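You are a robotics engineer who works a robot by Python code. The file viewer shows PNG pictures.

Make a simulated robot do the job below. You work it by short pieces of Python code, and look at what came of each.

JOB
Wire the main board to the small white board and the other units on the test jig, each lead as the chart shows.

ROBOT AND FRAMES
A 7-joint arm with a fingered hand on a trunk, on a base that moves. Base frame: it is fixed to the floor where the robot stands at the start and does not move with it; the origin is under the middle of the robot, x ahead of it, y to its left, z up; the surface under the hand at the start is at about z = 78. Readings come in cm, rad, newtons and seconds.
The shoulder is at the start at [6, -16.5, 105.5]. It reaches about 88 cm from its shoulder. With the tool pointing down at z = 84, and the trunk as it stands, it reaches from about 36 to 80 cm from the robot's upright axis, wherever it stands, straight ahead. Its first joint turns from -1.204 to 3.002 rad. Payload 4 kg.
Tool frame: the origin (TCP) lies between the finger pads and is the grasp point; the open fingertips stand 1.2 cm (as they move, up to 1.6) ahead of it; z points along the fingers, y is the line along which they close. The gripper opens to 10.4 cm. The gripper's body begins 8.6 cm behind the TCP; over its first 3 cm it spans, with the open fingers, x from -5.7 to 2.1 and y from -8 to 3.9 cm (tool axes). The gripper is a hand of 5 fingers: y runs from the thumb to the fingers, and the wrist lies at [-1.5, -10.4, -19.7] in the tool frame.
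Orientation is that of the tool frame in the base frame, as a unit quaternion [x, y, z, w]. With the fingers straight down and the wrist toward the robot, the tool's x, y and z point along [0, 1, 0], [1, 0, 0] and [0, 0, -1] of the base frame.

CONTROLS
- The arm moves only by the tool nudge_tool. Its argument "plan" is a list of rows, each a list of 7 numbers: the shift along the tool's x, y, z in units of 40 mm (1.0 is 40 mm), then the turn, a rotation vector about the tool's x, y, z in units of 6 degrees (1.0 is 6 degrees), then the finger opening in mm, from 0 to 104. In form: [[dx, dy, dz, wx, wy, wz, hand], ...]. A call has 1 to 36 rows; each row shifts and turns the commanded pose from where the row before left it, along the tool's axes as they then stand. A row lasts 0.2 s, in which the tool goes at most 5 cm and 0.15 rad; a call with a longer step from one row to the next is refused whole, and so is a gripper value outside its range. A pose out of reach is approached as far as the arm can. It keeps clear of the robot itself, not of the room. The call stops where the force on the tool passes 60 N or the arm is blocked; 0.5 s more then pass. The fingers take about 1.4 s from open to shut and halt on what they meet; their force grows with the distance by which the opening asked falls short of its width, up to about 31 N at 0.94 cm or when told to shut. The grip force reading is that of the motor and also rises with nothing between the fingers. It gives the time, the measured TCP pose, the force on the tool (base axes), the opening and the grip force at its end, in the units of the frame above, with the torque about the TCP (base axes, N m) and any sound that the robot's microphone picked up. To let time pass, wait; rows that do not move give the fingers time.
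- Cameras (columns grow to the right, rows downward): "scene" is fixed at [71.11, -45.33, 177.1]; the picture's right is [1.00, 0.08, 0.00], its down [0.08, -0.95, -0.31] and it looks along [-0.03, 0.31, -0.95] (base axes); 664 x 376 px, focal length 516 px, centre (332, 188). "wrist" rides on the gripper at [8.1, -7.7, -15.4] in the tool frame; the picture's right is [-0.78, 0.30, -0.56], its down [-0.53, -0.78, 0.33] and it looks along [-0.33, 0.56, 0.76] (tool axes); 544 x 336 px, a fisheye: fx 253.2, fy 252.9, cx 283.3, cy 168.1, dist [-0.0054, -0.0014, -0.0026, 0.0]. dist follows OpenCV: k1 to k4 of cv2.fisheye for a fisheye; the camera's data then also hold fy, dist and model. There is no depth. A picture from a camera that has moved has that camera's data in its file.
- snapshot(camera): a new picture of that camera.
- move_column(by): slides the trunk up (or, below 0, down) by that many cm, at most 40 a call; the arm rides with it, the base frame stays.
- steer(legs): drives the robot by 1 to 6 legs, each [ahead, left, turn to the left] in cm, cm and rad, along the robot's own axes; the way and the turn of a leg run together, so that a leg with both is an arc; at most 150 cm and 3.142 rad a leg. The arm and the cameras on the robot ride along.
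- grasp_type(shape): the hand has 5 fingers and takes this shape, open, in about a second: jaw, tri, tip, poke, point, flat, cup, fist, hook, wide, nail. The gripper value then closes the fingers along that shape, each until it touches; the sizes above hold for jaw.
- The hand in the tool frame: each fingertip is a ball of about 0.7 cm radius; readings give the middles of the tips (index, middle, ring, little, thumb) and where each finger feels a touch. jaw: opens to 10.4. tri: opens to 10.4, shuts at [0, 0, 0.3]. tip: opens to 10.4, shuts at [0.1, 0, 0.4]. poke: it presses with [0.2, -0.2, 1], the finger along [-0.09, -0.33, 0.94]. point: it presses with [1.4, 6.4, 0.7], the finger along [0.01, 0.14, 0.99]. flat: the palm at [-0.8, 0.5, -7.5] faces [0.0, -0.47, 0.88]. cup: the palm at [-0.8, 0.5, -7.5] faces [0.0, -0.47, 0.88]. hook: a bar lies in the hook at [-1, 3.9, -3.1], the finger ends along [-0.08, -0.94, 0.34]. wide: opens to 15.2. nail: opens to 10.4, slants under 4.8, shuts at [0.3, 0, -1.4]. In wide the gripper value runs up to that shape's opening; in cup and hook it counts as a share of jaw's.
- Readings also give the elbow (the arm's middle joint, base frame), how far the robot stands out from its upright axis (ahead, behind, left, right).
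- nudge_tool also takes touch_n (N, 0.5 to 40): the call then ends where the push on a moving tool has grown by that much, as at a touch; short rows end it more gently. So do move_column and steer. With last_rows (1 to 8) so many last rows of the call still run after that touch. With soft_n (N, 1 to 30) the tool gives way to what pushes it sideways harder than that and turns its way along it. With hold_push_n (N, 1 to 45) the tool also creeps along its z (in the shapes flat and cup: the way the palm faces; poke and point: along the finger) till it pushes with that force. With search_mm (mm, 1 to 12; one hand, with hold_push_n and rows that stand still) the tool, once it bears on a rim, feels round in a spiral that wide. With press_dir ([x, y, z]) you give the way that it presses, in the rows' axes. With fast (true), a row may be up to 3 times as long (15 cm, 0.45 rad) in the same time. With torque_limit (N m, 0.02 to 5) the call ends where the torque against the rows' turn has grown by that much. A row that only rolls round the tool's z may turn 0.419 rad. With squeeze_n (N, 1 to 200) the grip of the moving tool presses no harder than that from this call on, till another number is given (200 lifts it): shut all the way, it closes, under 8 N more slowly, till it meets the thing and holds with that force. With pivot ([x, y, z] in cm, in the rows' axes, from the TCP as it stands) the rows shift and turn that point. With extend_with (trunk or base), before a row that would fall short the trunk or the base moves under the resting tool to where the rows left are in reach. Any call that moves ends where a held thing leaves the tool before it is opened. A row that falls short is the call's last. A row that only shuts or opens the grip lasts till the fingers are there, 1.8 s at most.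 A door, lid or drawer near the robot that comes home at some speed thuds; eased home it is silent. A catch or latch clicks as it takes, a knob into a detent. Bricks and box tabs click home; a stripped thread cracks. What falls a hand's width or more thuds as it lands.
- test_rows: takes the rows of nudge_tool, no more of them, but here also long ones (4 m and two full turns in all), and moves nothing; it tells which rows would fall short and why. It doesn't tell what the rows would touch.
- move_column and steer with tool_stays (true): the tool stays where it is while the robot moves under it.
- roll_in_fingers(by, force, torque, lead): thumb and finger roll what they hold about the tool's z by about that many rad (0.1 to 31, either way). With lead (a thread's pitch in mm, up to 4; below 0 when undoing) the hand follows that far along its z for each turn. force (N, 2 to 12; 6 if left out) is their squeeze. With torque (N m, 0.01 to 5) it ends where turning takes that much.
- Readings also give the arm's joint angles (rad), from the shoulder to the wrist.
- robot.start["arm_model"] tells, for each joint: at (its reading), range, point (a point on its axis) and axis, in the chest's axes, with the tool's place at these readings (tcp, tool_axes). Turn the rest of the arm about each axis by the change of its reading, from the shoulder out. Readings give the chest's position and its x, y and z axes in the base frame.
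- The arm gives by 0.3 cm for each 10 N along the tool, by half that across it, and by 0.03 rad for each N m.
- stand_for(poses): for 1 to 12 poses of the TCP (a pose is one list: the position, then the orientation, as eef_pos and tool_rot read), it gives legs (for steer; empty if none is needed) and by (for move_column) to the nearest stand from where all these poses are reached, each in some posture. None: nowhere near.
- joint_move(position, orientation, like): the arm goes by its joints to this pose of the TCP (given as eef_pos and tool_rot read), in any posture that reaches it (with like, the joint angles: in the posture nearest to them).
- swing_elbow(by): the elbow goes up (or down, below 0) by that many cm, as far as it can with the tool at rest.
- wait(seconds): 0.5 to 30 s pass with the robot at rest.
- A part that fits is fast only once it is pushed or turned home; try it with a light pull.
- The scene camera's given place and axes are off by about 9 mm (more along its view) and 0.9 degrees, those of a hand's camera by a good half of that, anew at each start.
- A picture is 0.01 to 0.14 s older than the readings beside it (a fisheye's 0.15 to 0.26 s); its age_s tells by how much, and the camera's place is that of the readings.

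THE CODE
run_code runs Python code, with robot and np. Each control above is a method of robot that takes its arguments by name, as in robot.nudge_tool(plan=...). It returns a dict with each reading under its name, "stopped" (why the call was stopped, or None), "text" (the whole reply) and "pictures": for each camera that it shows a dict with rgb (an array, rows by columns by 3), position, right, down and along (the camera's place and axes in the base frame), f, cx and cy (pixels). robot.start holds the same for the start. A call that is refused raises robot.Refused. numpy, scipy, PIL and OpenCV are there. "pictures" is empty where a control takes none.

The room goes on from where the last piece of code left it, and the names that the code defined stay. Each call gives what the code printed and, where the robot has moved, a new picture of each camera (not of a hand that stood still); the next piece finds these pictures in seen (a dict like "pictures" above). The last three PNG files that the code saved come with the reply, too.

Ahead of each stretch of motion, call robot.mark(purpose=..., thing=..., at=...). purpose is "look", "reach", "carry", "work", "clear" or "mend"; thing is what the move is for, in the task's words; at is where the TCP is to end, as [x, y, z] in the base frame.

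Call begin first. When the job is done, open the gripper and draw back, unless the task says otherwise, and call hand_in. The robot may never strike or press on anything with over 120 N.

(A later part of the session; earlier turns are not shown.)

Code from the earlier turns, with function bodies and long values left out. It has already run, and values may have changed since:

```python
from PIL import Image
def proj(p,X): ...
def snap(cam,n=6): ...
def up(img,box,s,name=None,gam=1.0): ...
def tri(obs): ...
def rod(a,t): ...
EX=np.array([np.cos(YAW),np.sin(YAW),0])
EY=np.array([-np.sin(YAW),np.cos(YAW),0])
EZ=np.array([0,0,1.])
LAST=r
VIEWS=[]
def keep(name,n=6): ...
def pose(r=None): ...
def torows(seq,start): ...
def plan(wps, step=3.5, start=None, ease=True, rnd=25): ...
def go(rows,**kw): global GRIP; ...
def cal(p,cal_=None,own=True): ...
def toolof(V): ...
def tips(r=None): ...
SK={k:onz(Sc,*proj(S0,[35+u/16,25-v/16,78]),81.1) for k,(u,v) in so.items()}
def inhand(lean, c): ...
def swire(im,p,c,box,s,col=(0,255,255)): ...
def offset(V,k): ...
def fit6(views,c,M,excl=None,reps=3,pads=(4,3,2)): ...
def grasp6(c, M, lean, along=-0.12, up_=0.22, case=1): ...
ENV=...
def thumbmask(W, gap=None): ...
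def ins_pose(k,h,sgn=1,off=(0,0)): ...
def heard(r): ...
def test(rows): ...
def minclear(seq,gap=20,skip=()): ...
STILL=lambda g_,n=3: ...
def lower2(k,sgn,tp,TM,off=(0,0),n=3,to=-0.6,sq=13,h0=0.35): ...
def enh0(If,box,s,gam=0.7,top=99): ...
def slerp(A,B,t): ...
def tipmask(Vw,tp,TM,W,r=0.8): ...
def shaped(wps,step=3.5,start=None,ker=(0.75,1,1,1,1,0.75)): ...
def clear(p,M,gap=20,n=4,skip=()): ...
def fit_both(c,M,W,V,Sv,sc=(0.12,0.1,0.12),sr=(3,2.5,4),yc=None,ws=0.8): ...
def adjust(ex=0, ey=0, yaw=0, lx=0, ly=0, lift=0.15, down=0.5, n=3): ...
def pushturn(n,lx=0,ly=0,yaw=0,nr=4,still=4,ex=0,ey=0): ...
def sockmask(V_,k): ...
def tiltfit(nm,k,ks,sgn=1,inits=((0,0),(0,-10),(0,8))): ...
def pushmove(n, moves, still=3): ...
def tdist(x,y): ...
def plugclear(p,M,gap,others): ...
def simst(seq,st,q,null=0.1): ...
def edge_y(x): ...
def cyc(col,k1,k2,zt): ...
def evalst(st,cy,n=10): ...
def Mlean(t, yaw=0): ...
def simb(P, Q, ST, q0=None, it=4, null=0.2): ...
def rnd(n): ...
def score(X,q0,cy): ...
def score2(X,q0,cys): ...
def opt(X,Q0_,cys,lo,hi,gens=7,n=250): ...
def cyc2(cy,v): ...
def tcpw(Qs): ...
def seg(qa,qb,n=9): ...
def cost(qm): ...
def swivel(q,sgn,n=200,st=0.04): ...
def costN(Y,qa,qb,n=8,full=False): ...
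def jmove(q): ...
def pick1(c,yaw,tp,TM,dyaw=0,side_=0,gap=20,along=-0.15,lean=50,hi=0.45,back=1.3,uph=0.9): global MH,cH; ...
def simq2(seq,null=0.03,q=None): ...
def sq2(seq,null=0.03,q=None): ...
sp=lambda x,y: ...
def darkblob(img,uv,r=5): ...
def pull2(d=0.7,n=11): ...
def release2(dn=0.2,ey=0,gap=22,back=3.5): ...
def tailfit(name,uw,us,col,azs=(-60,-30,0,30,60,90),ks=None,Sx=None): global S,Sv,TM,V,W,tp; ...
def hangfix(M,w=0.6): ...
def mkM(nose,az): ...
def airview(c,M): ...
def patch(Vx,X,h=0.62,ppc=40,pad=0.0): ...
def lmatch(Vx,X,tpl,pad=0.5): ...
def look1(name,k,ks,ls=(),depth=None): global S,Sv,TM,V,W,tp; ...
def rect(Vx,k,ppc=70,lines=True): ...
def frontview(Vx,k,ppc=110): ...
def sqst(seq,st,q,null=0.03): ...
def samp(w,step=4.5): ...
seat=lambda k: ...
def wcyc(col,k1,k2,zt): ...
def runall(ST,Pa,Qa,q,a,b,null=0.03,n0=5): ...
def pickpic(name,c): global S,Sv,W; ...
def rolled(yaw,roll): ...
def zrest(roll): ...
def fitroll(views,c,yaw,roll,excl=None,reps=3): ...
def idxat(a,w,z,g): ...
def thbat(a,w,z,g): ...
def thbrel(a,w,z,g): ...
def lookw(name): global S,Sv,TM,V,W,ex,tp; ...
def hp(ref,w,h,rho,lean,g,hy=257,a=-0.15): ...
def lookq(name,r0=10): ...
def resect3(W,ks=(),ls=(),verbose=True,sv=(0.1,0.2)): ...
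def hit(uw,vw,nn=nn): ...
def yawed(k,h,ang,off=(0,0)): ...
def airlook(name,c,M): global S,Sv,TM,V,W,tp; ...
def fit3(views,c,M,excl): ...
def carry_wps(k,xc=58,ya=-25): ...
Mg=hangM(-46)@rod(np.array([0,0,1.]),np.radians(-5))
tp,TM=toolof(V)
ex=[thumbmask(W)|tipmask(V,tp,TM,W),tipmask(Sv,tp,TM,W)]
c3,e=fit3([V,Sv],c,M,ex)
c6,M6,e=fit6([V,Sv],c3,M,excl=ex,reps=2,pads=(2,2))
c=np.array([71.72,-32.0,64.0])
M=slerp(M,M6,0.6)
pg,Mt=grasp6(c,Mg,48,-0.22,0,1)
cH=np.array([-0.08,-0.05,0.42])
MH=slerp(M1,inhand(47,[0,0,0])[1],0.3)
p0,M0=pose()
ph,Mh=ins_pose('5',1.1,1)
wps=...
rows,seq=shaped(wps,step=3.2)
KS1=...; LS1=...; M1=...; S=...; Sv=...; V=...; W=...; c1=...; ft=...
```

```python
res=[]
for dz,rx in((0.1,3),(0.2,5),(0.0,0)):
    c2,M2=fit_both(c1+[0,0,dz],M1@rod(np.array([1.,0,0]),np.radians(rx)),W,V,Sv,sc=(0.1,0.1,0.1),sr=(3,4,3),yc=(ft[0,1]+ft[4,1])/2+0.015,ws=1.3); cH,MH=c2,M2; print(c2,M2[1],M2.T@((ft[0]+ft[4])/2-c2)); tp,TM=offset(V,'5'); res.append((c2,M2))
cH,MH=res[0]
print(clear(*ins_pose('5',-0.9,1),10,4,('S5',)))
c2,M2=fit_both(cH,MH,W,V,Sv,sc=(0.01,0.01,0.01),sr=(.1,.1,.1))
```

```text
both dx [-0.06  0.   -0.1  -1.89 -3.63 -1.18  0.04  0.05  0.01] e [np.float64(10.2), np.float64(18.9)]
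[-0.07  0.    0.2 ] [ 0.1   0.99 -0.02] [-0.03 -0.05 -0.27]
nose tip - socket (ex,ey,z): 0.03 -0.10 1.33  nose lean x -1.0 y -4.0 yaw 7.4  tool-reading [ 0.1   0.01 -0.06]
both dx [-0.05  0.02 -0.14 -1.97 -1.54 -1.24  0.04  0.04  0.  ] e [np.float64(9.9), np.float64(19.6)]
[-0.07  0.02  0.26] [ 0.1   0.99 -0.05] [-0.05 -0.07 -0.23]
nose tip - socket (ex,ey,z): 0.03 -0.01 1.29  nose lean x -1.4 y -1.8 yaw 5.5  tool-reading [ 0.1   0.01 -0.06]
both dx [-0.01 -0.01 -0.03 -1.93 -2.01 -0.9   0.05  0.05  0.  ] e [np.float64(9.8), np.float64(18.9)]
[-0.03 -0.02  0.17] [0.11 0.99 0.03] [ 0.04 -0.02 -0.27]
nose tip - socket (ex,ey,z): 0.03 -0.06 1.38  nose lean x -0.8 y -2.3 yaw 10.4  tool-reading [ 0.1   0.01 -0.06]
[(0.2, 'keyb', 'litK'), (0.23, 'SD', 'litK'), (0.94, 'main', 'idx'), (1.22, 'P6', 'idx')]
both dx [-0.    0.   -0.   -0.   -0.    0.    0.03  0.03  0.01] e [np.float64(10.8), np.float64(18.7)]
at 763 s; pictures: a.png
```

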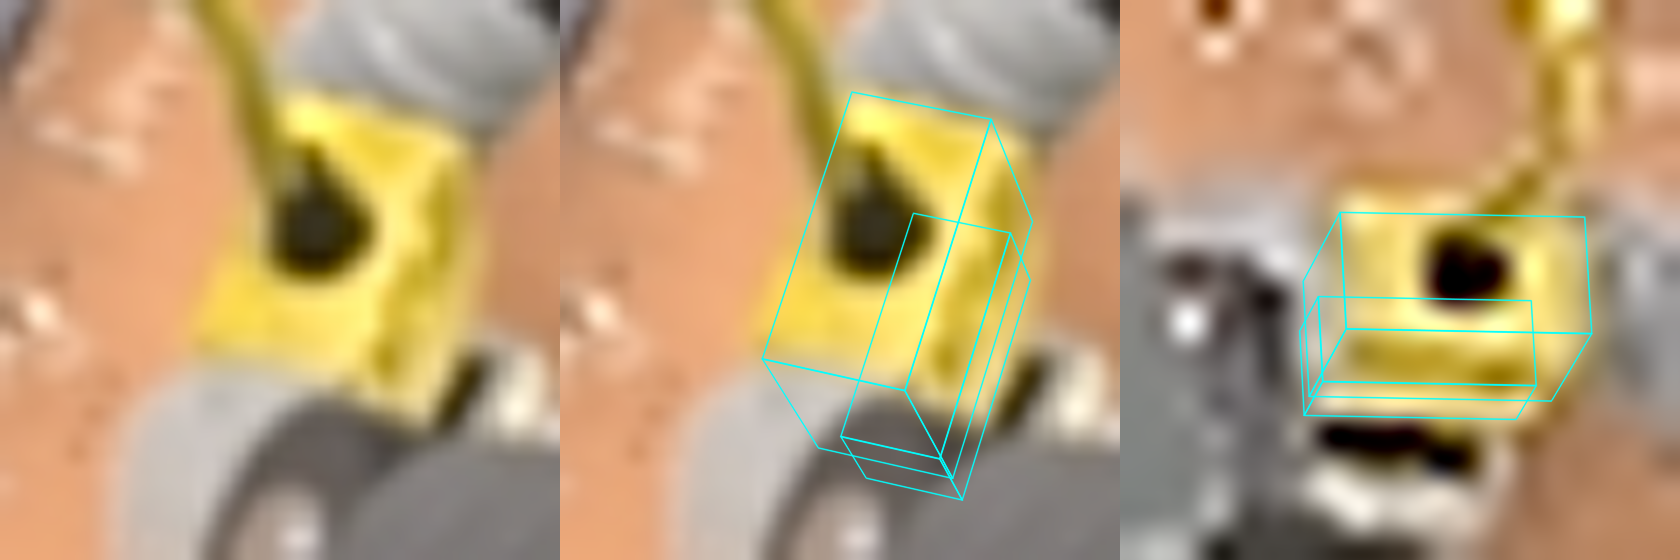

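```python
W0=[w for w in VIEWS if w['name']=='yT0'][-1]; V0=cal(W0,own=False)
for i,(us,uw) in enumerate(zip([(376.3,253),(386.8,254.3),(397.8,255.8),(408.3,257.3),(419.2,258.7)],[(537,254),(602,200),(660,155),(712,115),(761,82)])):
    X,res_=tri([(Sv,us[0]-0.5,us[1]-0.5),(V0,uw[0]/4-0.5,uw[1]/4-0.5)]); print(X,np.ravel(res_)); ENV['btn%d'%i]=(tuple(X[:2]),(0.4,0.4),80.8)
cH=np.array([-0.07,0.02,0.26]); MH=res[1][1]@rod(np.array([1.,0,0]),np.radians(1.5)); tp,TM=offset(V,'5')
p_,M_=ins_pose('5',-0.9,1); print(clear(p_,M_,10,6,('S5',)))
c_=p_+M_@cH
for d,ro in((-3,0),(-5,0),(-3,3),(-3,-3)):
    Q_=rod(EX,np.radians(d))@rod(EY,np.radians(ro)); print(d,ro,clear(c_+Q_@(p_-c_),Q_@M_,10,4,('S5',)))
Image.fromarray(up(W['rgb'],(290,230,400,336),8,None,0.8)).save('a.png')
```

```text
[ 76.47 -24.59  80.4 ] [ 0.1  0.1 -0.4  0.2]
[ 78.46 -24.7   80.4 ] [ 0.3  0.3 -0.9  0.3]
[ 80.51 -24.8   80.36] [ 0.2  0.3 -0.7  0.2]
[ 82.47 -24.93  80.4 ] [ 0.2  0.3 -0.8  0.2]
[ 84.5  -25.03  80.36] [ 0.2  0.4 -0.9  0.2]
nose tip - socket (ex,ey,z): 0.03 -0.01 1.28  nose lean x -1.4 y -1.8 yaw 4.0  tool-reading [ 0.1   0.01 -0.06]
[(0.02, 'SD', 'litK'), (0.48, 'keyb', 'litK'), (0.88, 'btn4', 'lit'), (0.99, 'main', 'idx'), (1.1, 'P6', 'idx'), (1.3, 'b6', 'idx')]
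-3 0 [(0.26, 'SD', 'litK'), (0.8, 'keyb', 'litK'), (1.0, 'main', 'idx'), (1.1, 'P6', 'idx')]
-5 0 [(0.44, 'SD', 'litK'), (1.0, 'main', 'idx'), (1.02, 'keyb', 'litK'), (1.09, 'P6', 'idx')]
-3 3 [(0.16, 'SD', 'litK'), (0.68, 'keyb', 'litK'), (0.91, 'main', 'idx'), (0.93, 'P6', 'idx')]
-3 -3 [(0.37, 'SD', 'litK'), (0.93, 'keyb', 'litK'), (1.09, 'main', 'idx'), (1.19, 'btn4', 'litK')]
at 763 s; pictures: a.png
```

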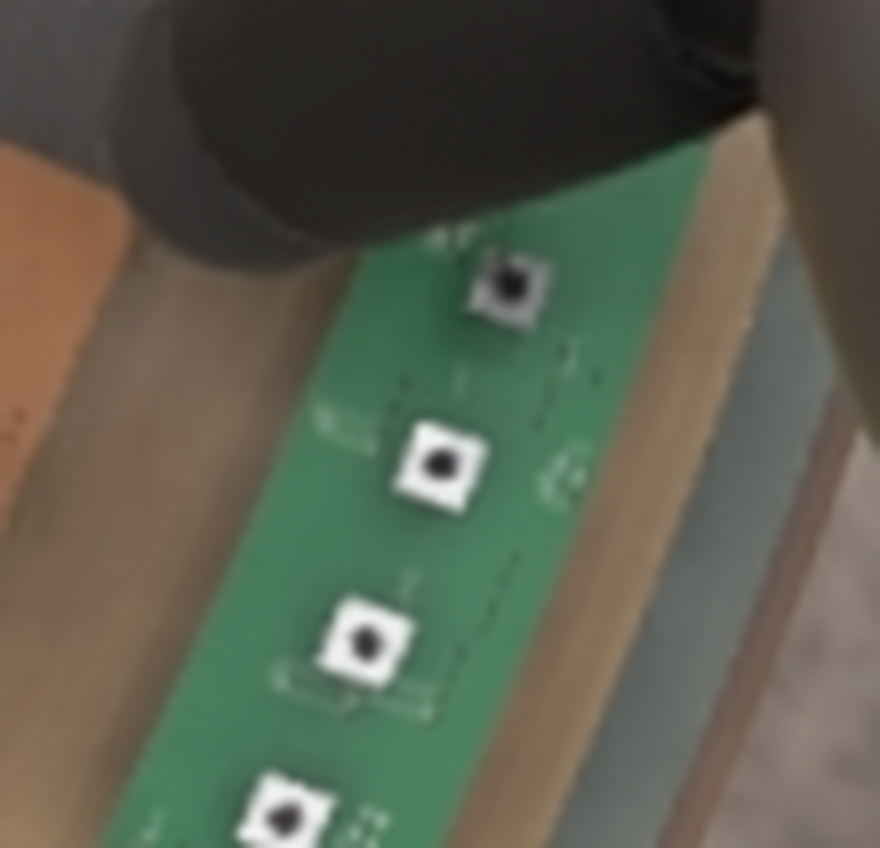

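```python
for i in range(5): ENV['btn%d'%i]=(ENV['btn%d'%i][0],(0.4,0.4),80.5)
robot.mark(purpose='work',thing='yellow plug into socket 5',at=[float(v) for v in ins_pose('5',-0.9,1)[0]])
MH=MH@rod(np.array([0,1.,0]),np.radians(0.8))
zr=lower2('5',1,tp,TM,off=(0,0.02))
look1('y5b','5',KS1,LS1)
```

```text
t 766.0 p [84.26, -18.96, 82.73] F [0.1, 0.7, 2.0] grip 13.0 q [2.32, 1.71, 1.26, 1.04, -0.73, -1.09, -0.66]  STOP stopped in row 14: the force on the tool changed by as much 
depth -0.08 []
nose tip - socket (ex,ey,z): 0.05 0.06 -0.10  nose lean x 0.1 y -0.1 yaw 0.6  tool-reading [ 0.07  0.06 -0.08]
tips [0.13, 1.22, 0.4] [0.04, -1.31, 0.29] touch [[0.07, 0.74, 0.39], None, None, None, [-0.08, -0.75, 0.23]]
at 766 s; pictures: scene, wrist, a.png
```

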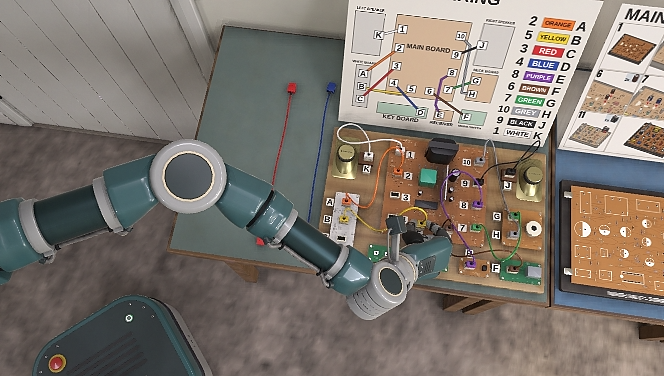

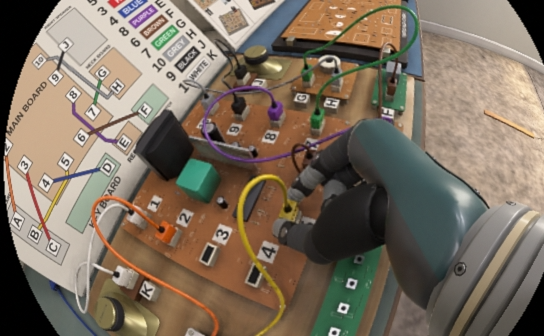

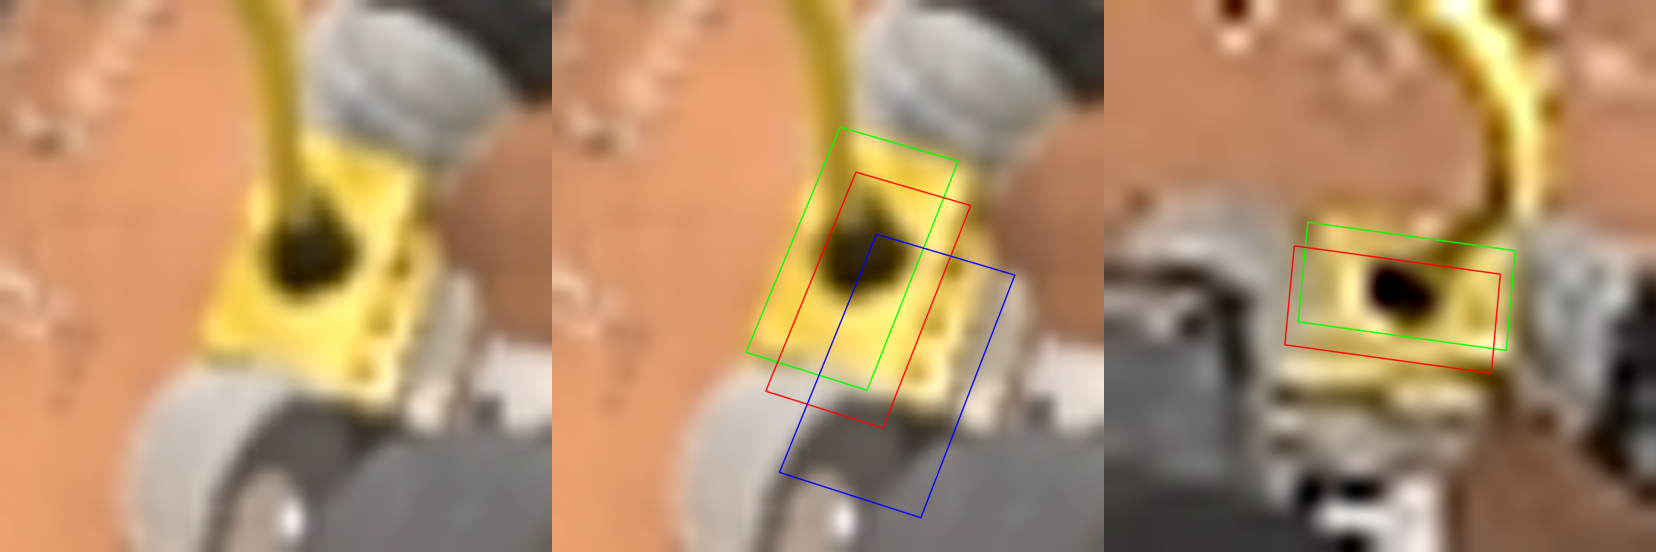

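```python
zr=pose()[0][2]+0.1
r=pushmove(8,[(0,0,0),(-0.01,-0.02,0),(-0.02,-0.04,0)],3); print(heard(r))
look1('y5c','5',KS1,LS1)
```

```text
t 767.7 p [84.23, -19.01, 82.36] F [1.9, 2.6, 7.0] grip 12.5 q [2.32, 1.72, 1.26, 1.03, -0.72, -1.09, -0.66]  
push 8: depth -0.47 moved ex -0.03 ey -0.05 dz -0.37
[]
nose tip - socket (ex,ey,z): 0.09 -0.03 -0.34  nose lean x 0.2 y -0.0 yaw 0.5  tool-reading [0.13 0.02 0.04]
tips [0.09, 1.24, 0.39] [0.25, -1.35, 0.23] touch [[0.13, 0.91, 0.39], None, None, None, [0.06, -0.75, 0.18]]
at 768 s; pictures: scene, wrist, a.png
```

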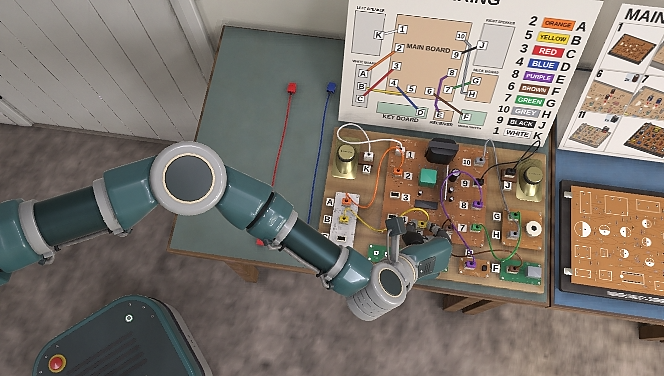

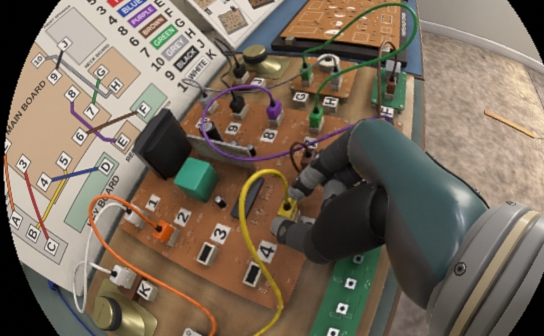

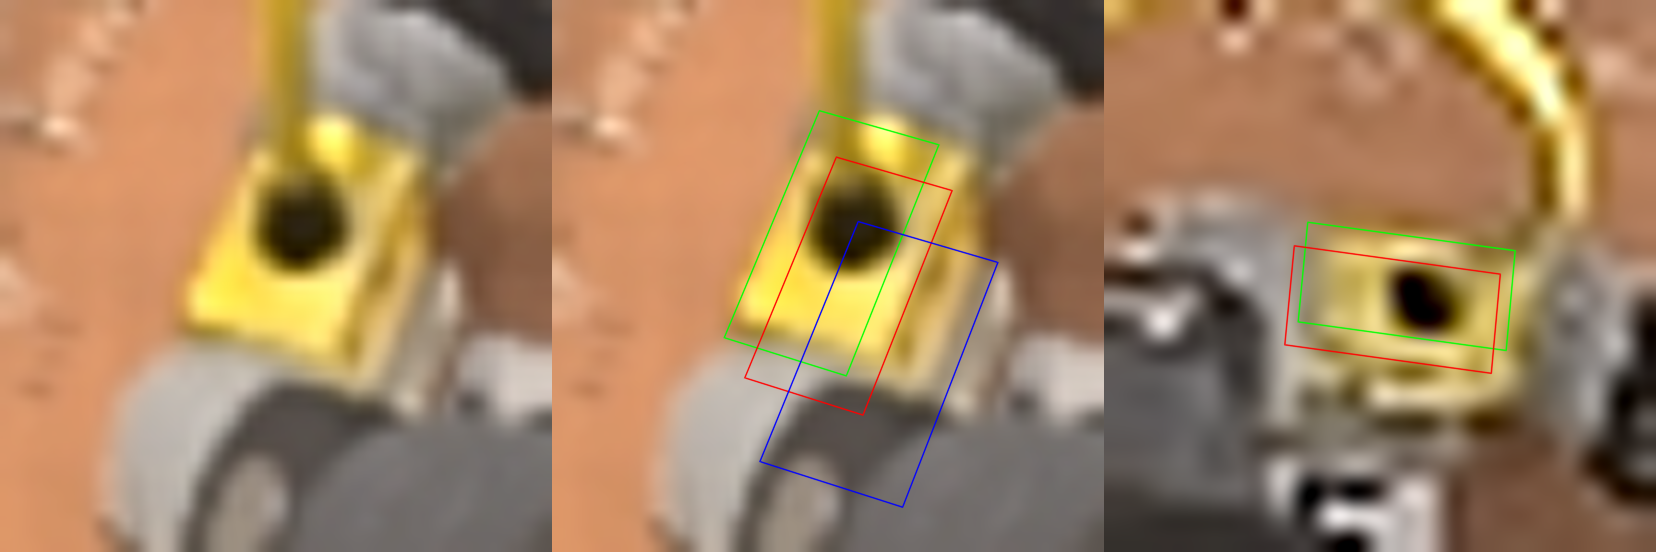

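```python
r=pushmove(6,[(-0.06,0.03,0),(-0.12,0.06,0),(-0.18,0.09,0)],3); print(heard(r))
look1('y5d','5',KS1,LS1)
```

```text
t 769.0 p [84.18, -19.05, 82.39] F [5.1, 0.4, 6.3] grip 13.2 q [2.33, 1.71, 1.26, 1.04, -0.72, -1.09, -0.67]  
push 6: depth -0.44 moved ex -0.05 ey -0.04 dz 0.03
[]
nose tip - socket (ex,ey,z): -0.03 0.00 -0.31  nose lean x 0.3 y -0.0 yaw 0.4  tool-reading [0.06 0.1  0.04]
tips [0.09, 1.24, 0.39] [0.14, -1.15, 0.25] touch [[0.03, 0.94, 0.42], None, None, None, [0.19, -0.65, 0.18]]
at 769 s; pictures: scene, wrist, a.png
```

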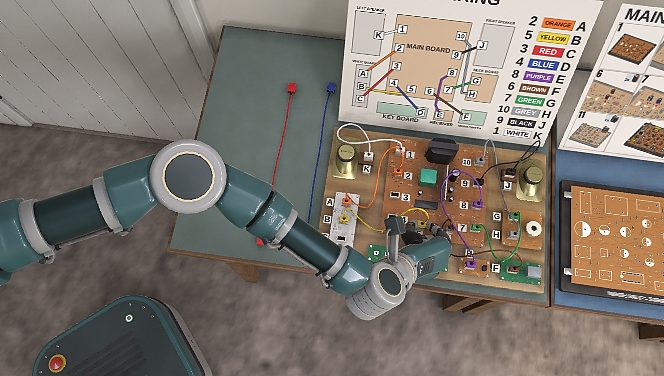

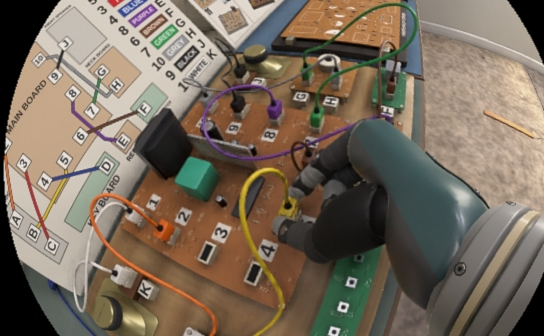

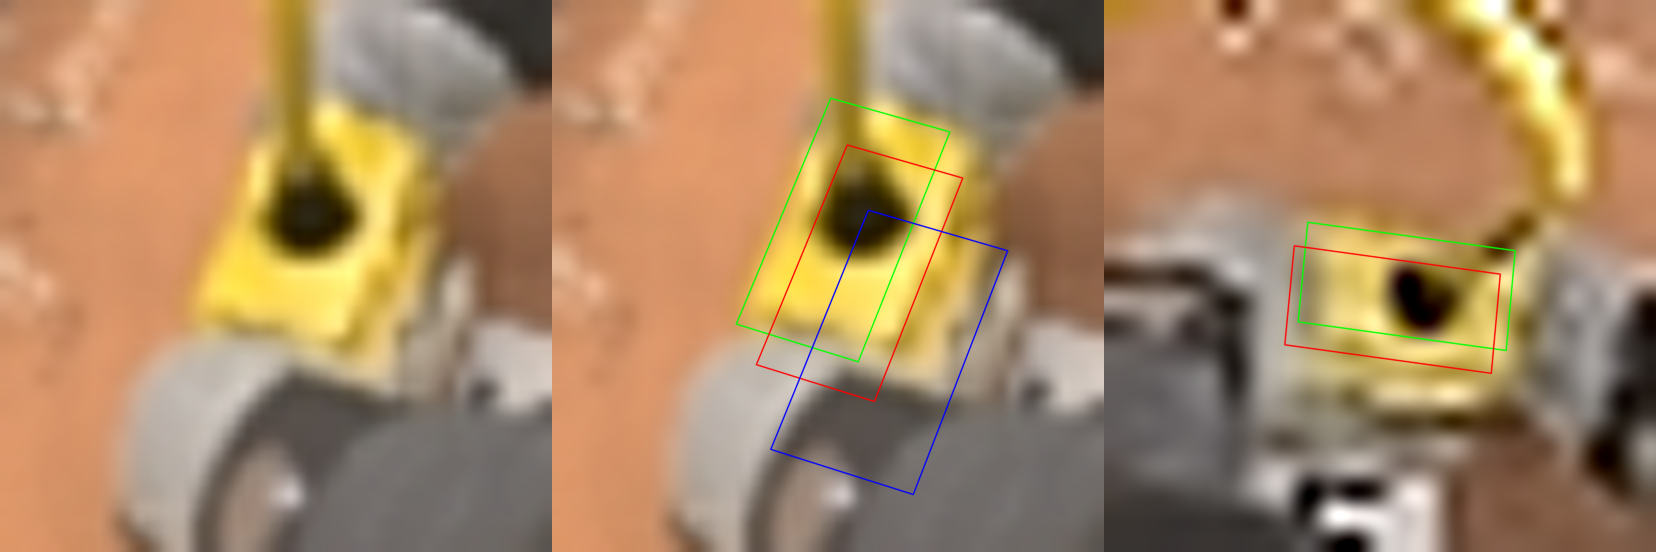

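```python
ft=np.array(LAST['fingertips']); c1,M1=fit_both(cH+[0.05,0.1,0],MH,W,V,Sv,sc=(0.12,0.12,0.1),sr=(4,4,6),yc=None,ws=1.2); print(c1,M1[1]); a_,b_=cH,MH; cH,MH=c1,M1; offset(V,'5'); cH,MH=a_,b_
u,v=proj(Sv,SK['5']+EZ).astype(int); bx2=(u-11,v-12,u+12,v+11); S2=snap('scene',24); im=enh0(S2['rgb'],bx2,36,1.0); i2=im.copy(); swire(i2,Sv,SK['5'],bx2,36,(0,0,255))
wb=(270,195,310,235); W2=snap('wrist',24); a=enh0(W2['rgb'],wb,828/40,1.1)
Image.fromarray(np.hstack([i2,a[:828]])).save('b.png')
```

```text
both dx [-0.    0.   -0.05 -0.82  0.63 -6.66  0.01  0.02  0.  ] e [np.float64(10.2), np.float64(16.7)]
[-0.02  0.12  0.21] [-0.01  1.   -0.06]
nose tip - socket (ex,ey,z): -0.08 0.02 -0.24  nose lean x -6.3 y 0.5 yaw 1.3  tool-reading [0.06 0.1  0.04]
at 769 s; pictures: a.png, b.png
```

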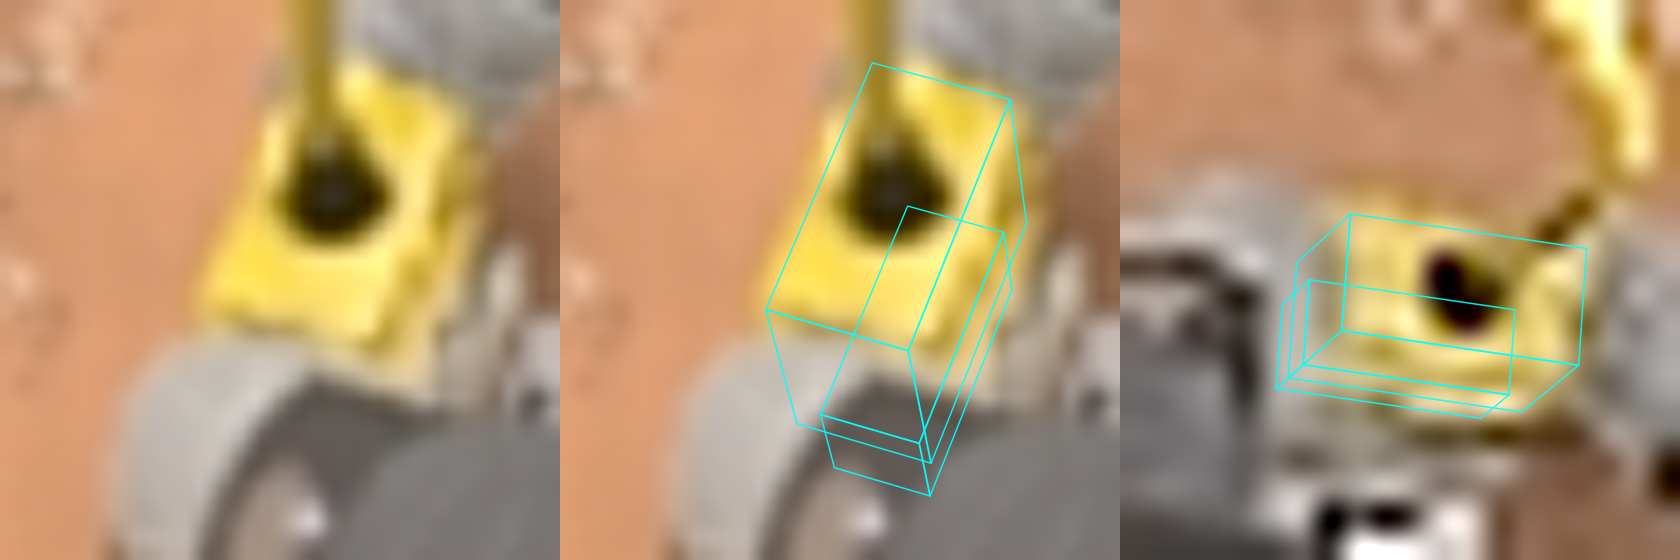

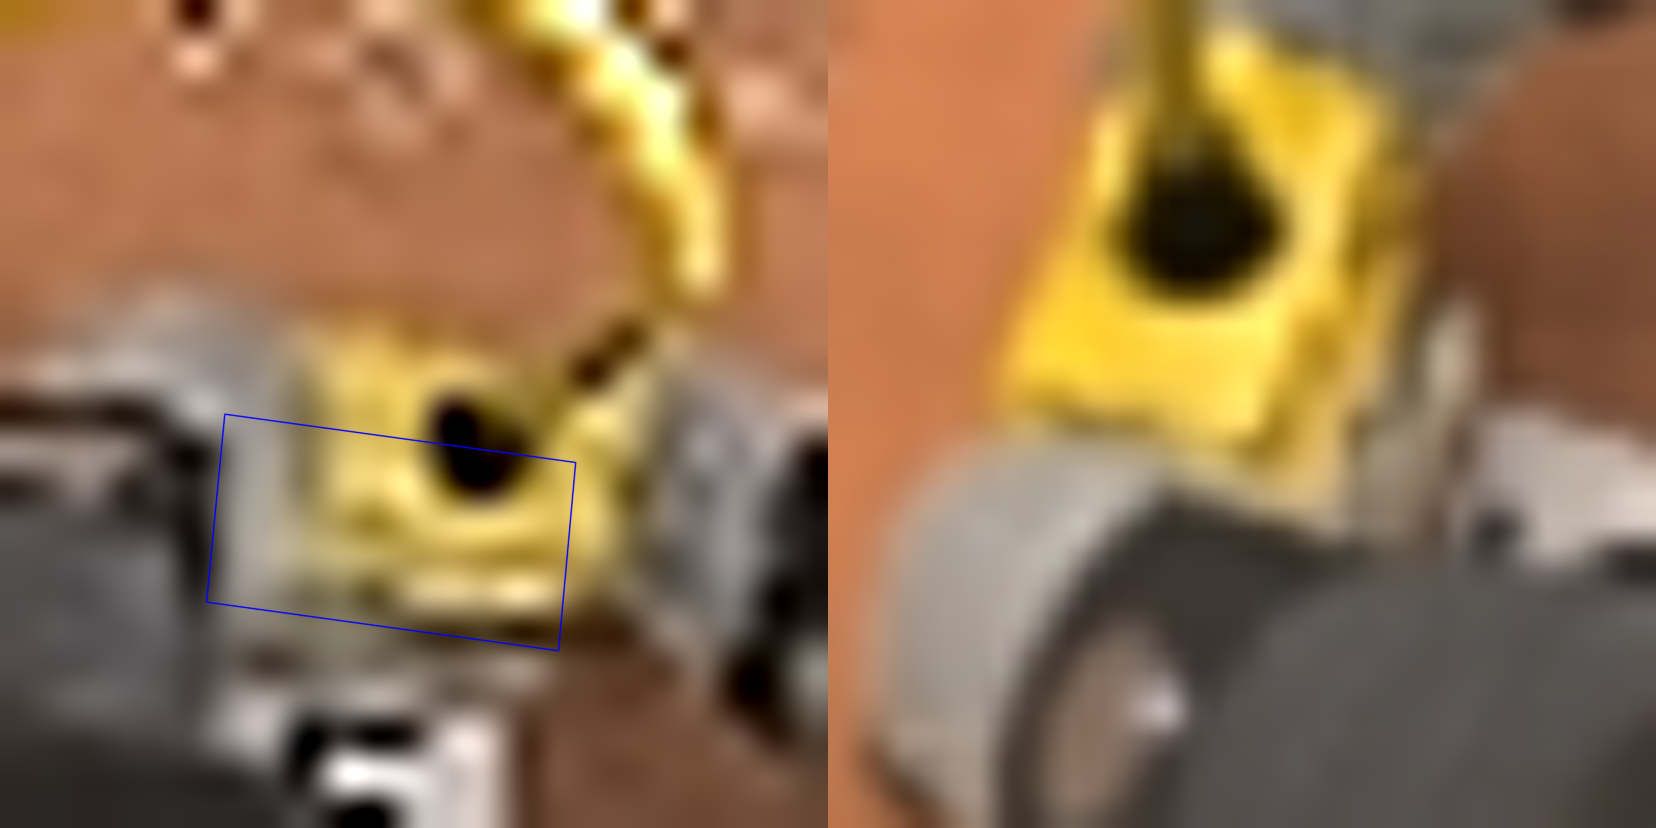

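```python
cH,MH=np.array([-0.04,0.06,0.23]),M1
r=adjust(ex=0.17,ey=0.0,lx=5.5,yaw=-0.7,lift=0.42,down=0.5,n=3.5); print(heard(r))
look1('y5e','5',KS1,LS1)
```

```text
t 771.0 p [84.12, -18.87, 82.53] F [1.6, -0.1, 2.2] grip 13.2 q [2.36, 1.67, 1.28, 1.13, -0.64, -1.05, -0.82]  STOP stopped in row 8: the force on the tool changed by as much a
nose moved ex 0.07 ey 0.17 z 0.13
[]
nose tip - socket (ex,ey,z): -0.08 0.08 -0.12  nose lean x -1.3 y 0.3 yaw 0.2  tool-reading [ 0.04 -0.01  0.05]
tips [0.11, 1.16, 0.48] [0.0, -1.29, 0.22] touch [[0.1, 0.8, 0.46], None, None, None, [0.05, -0.86, 0.19]]
at 771 s; pictures: scene, wrist, a.png
```

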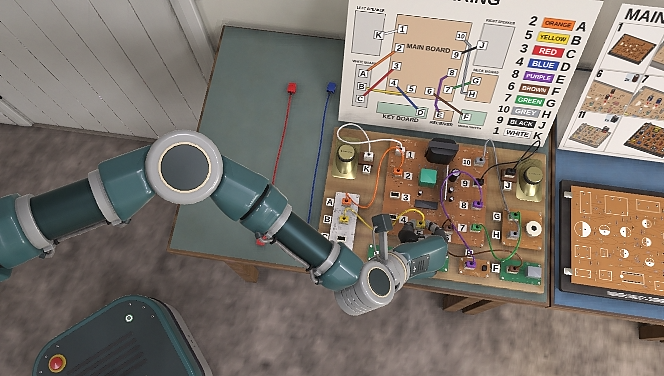

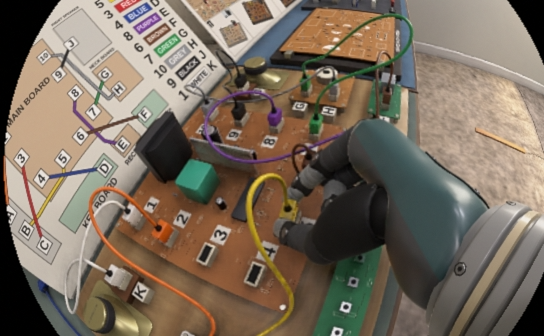

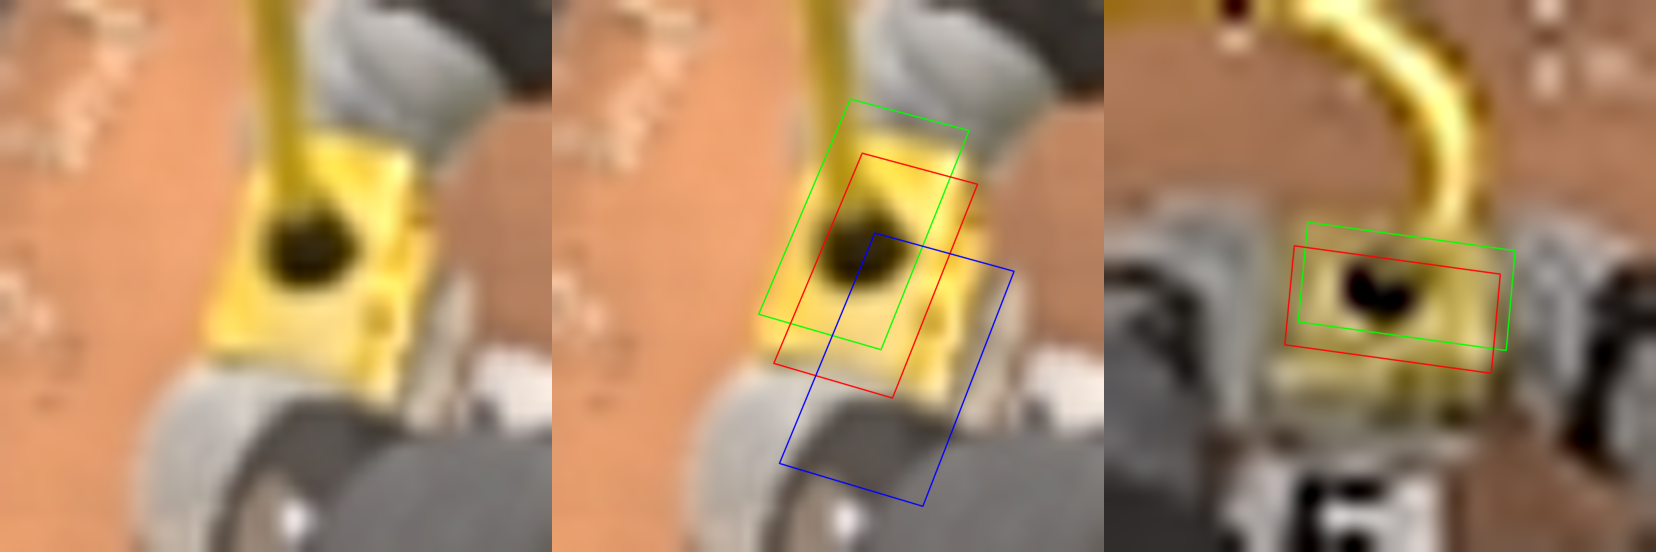

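```python
zr=pose()[0][2]+0.15
r=pushmove(5,[(0.06,0,0),(0.12,-0.01,0),(0.17,-0.02,0)],3); print(heard(r))
look1('y5f','5',KS1,LS1)
```

```text
t 772.4 p [84.25, -18.98, 82.4] F [1.4, 2.3, 4.2] grip 13.2 q [2.36, 1.68, 1.28, 1.12, -0.64, -1.05, -0.81]  
push 5: depth -0.28 moved ex 0.14 ey -0.10 dz -0.13
[]
nose tip - socket (ex,ey,z): 0.01 0.03 -0.22  nose lean x -1.3 y 0.4 yaw 0.3  tool-reading [0.   0.04 0.08]
tips [0.11, 1.16, 0.48] [0.14, -1.32, 0.36] touch [[0.12, 0.82, 0.36], None, None, None, [0.12, -0.81, 0.25]]
at 772 s; pictures: scene, wrist, a.png
```

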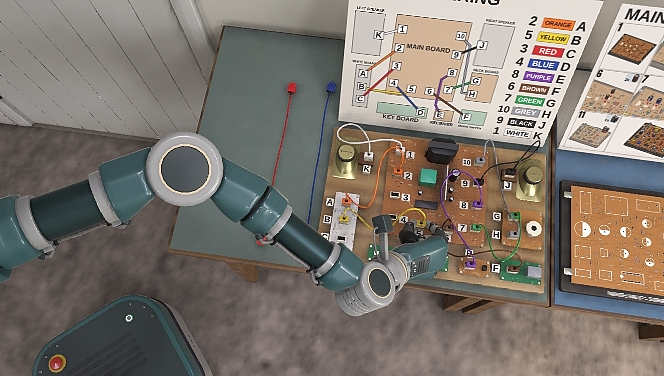

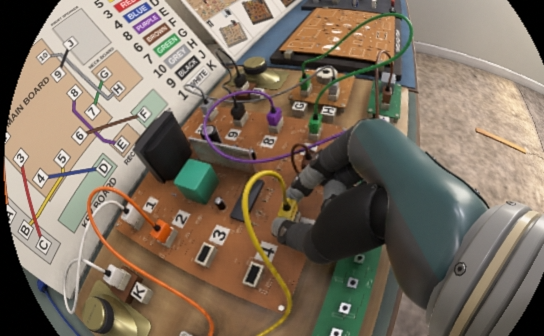

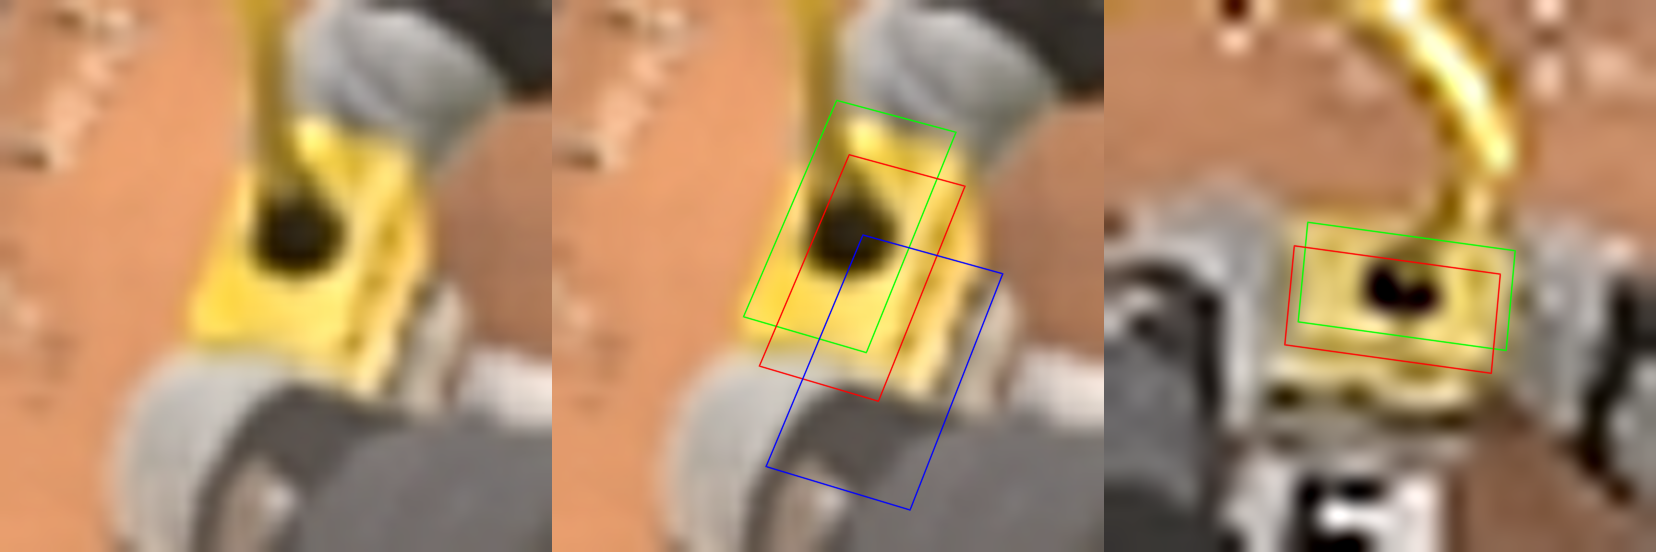

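```python
r=pushmove(10,[(0.02,0.03,0),(0.03,0.06,0)],4); print(heard(r))
look1('y5g','5',KS1,LS1)
```

```text
t 773.8 p [84.22, -18.93, 82.1] F [1.8, -0.9, 7.7] grip 12.8 q [2.36, 1.69, 1.29, 1.1, -0.64, -1.04, -0.82]  
push 10: depth -0.58 moved ex -0.03 ey 0.05 dz -0.30
[]
nose tip - socket (ex,ey,z): 0.06 0.17 -0.53  nose lean x -1.1 y 0.7 yaw 0.4  tool-reading [0.09 0.12 0.07]
tips [0.11, 1.16, 0.48] [0.27, -1.34, 0.24] touch [[0.05, 0.75, 0.38], None, None, None, [0.25, -0.79, 0.21]]
at 774 s; pictures: scene, wrist, a.png
```

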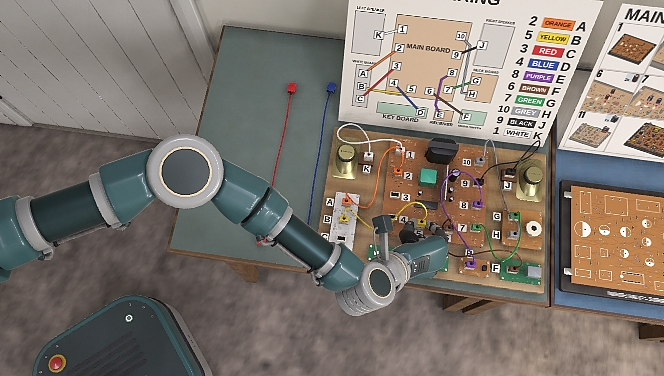

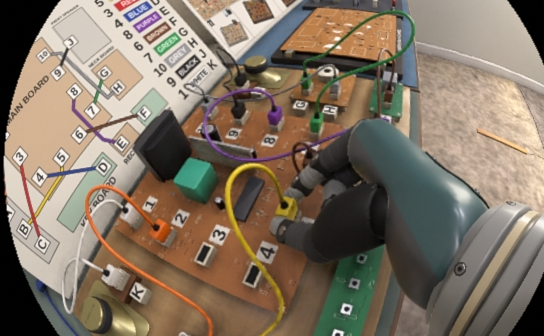

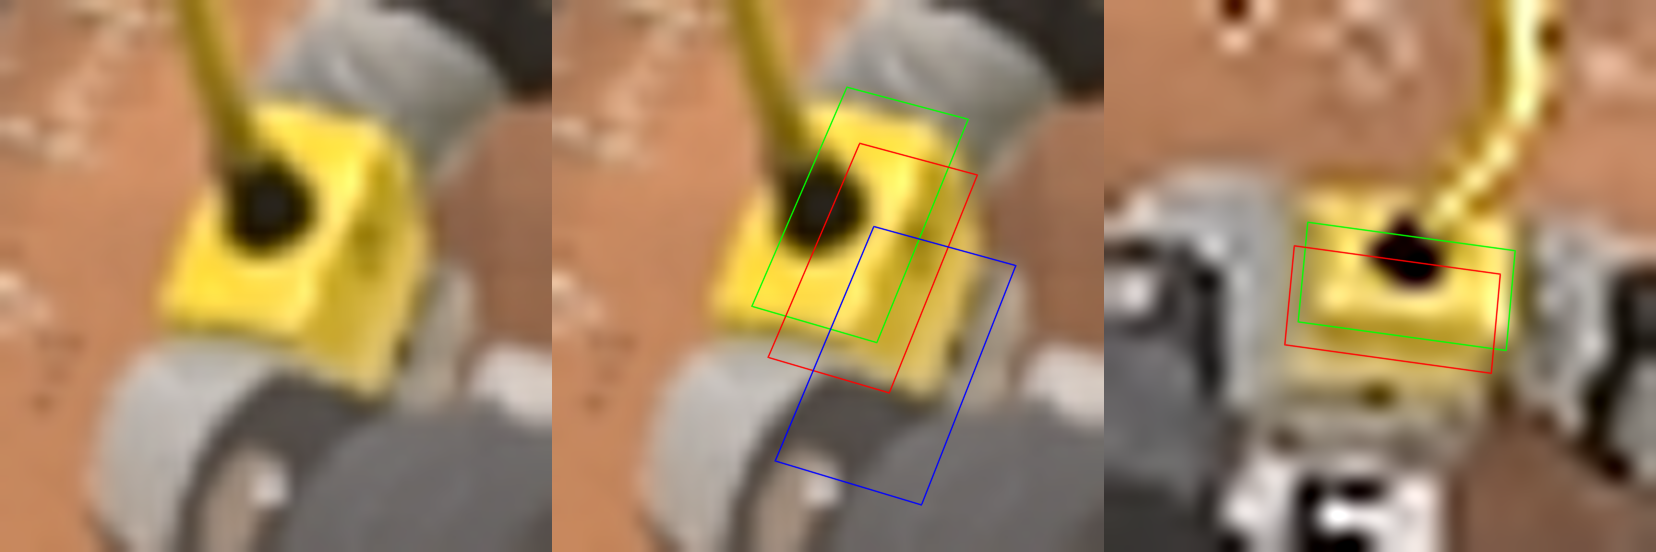

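```python
r=pushmove(8.5,[(0.01,-0.07,0),(0.02,-0.14,0),(0.03,-0.21,0),(0.03,-0.27,0)],3); print(heard(r))
look1('y5h','5',KS1,LS1)
```

```text
t 775.5 p [84.29, -19.1, 82.13] F [0.8, 1.7, 8.3] grip 13.5 q [2.36, 1.69, 1.29, 1.1, -0.64, -1.05, -0.82]  
push 8.5: depth -0.55 moved ex 0.08 ey -0.17 dz 0.03
[]
nose tip - socket (ex,ey,z): 0.07 -0.03 -0.58  nose lean x -1.1 y 0.7 yaw 0.5  tool-reading [ 0.02  0.09 -0.01]
tips [0.11, 1.16, 0.48] [0.2, -1.27, 0.33] touch [[0.07, 0.83, 0.34], None, None, None, [0.17, -0.77, 0.15]]
at 776 s; pictures: scene, wrist, a.png
```

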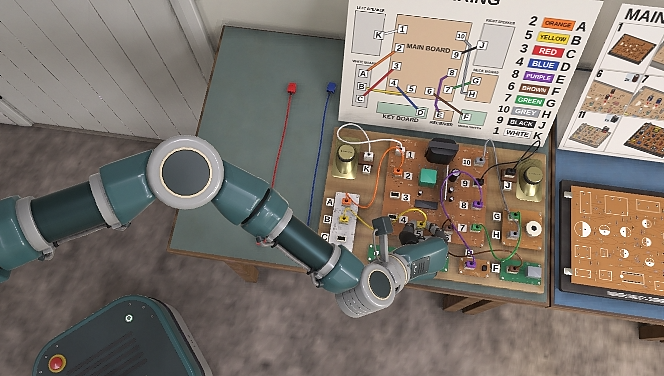

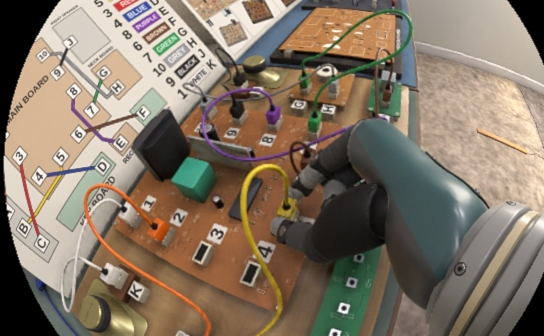

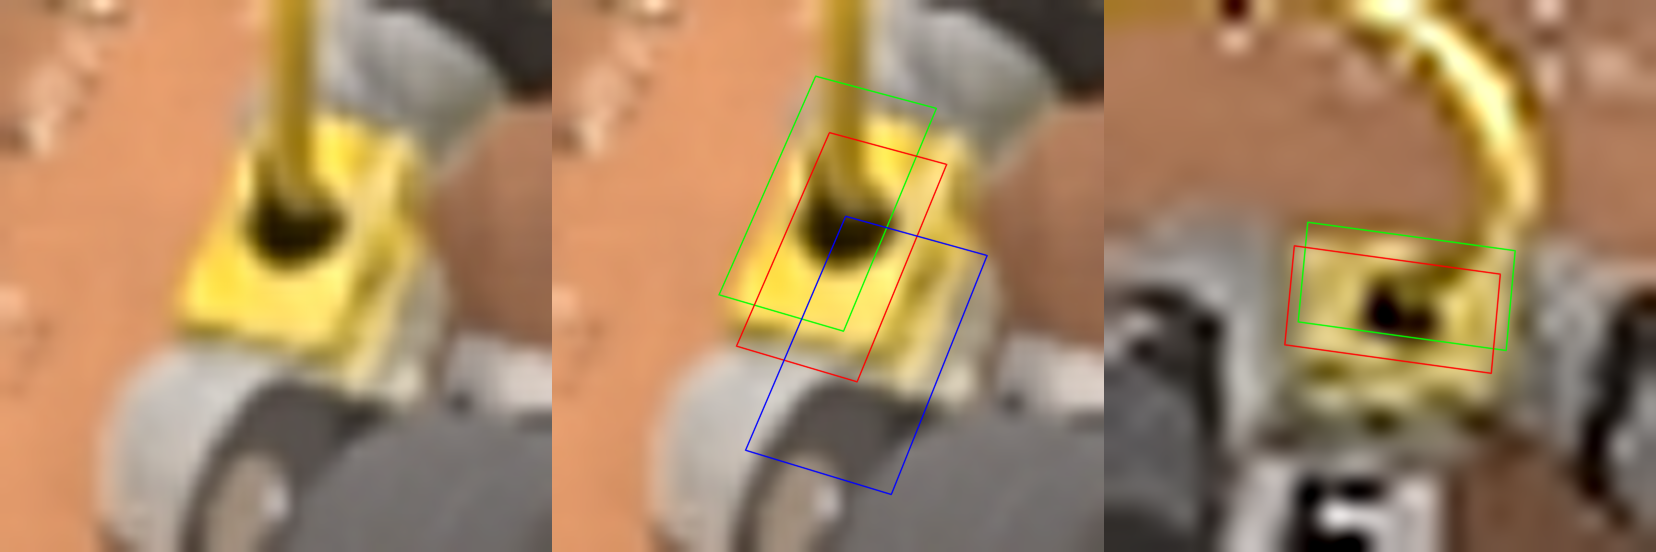

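```python
import inspect
r=pushmove(12.5,[(0,0,0),(0,-0.02,0)],4); print(heard(r))
look1('y5_p3','5',KS1,LS1,depth=0.9)
```

```text
t 777.1 p [84.23, -18.96, 81.65] F [1.3, 2.5, 9.9] grip 12.4 q [2.36, 1.7, 1.29, 1.09, -0.63, -1.04, -0.82] ['heard: snap'] 
push 12.5: depth -1.03 moved ex -0.07 ey 0.14 dz -0.48
['heard: snap']
nose tip - socket (ex,ey,z): 0.07 0.01 -0.92  nose lean x -1.1 y 0.6 yaw 0.5  tool-reading [ 0.08 -0.01  0.13]
tips [0.11, 1.16, 0.48] [0.11, -1.28, 0.28] touch [[0.09, 0.87, 0.39], None, None, None, [0.08, -0.82, 0.23]]
at 777 s; pictures: scene, wrist, a.png
```

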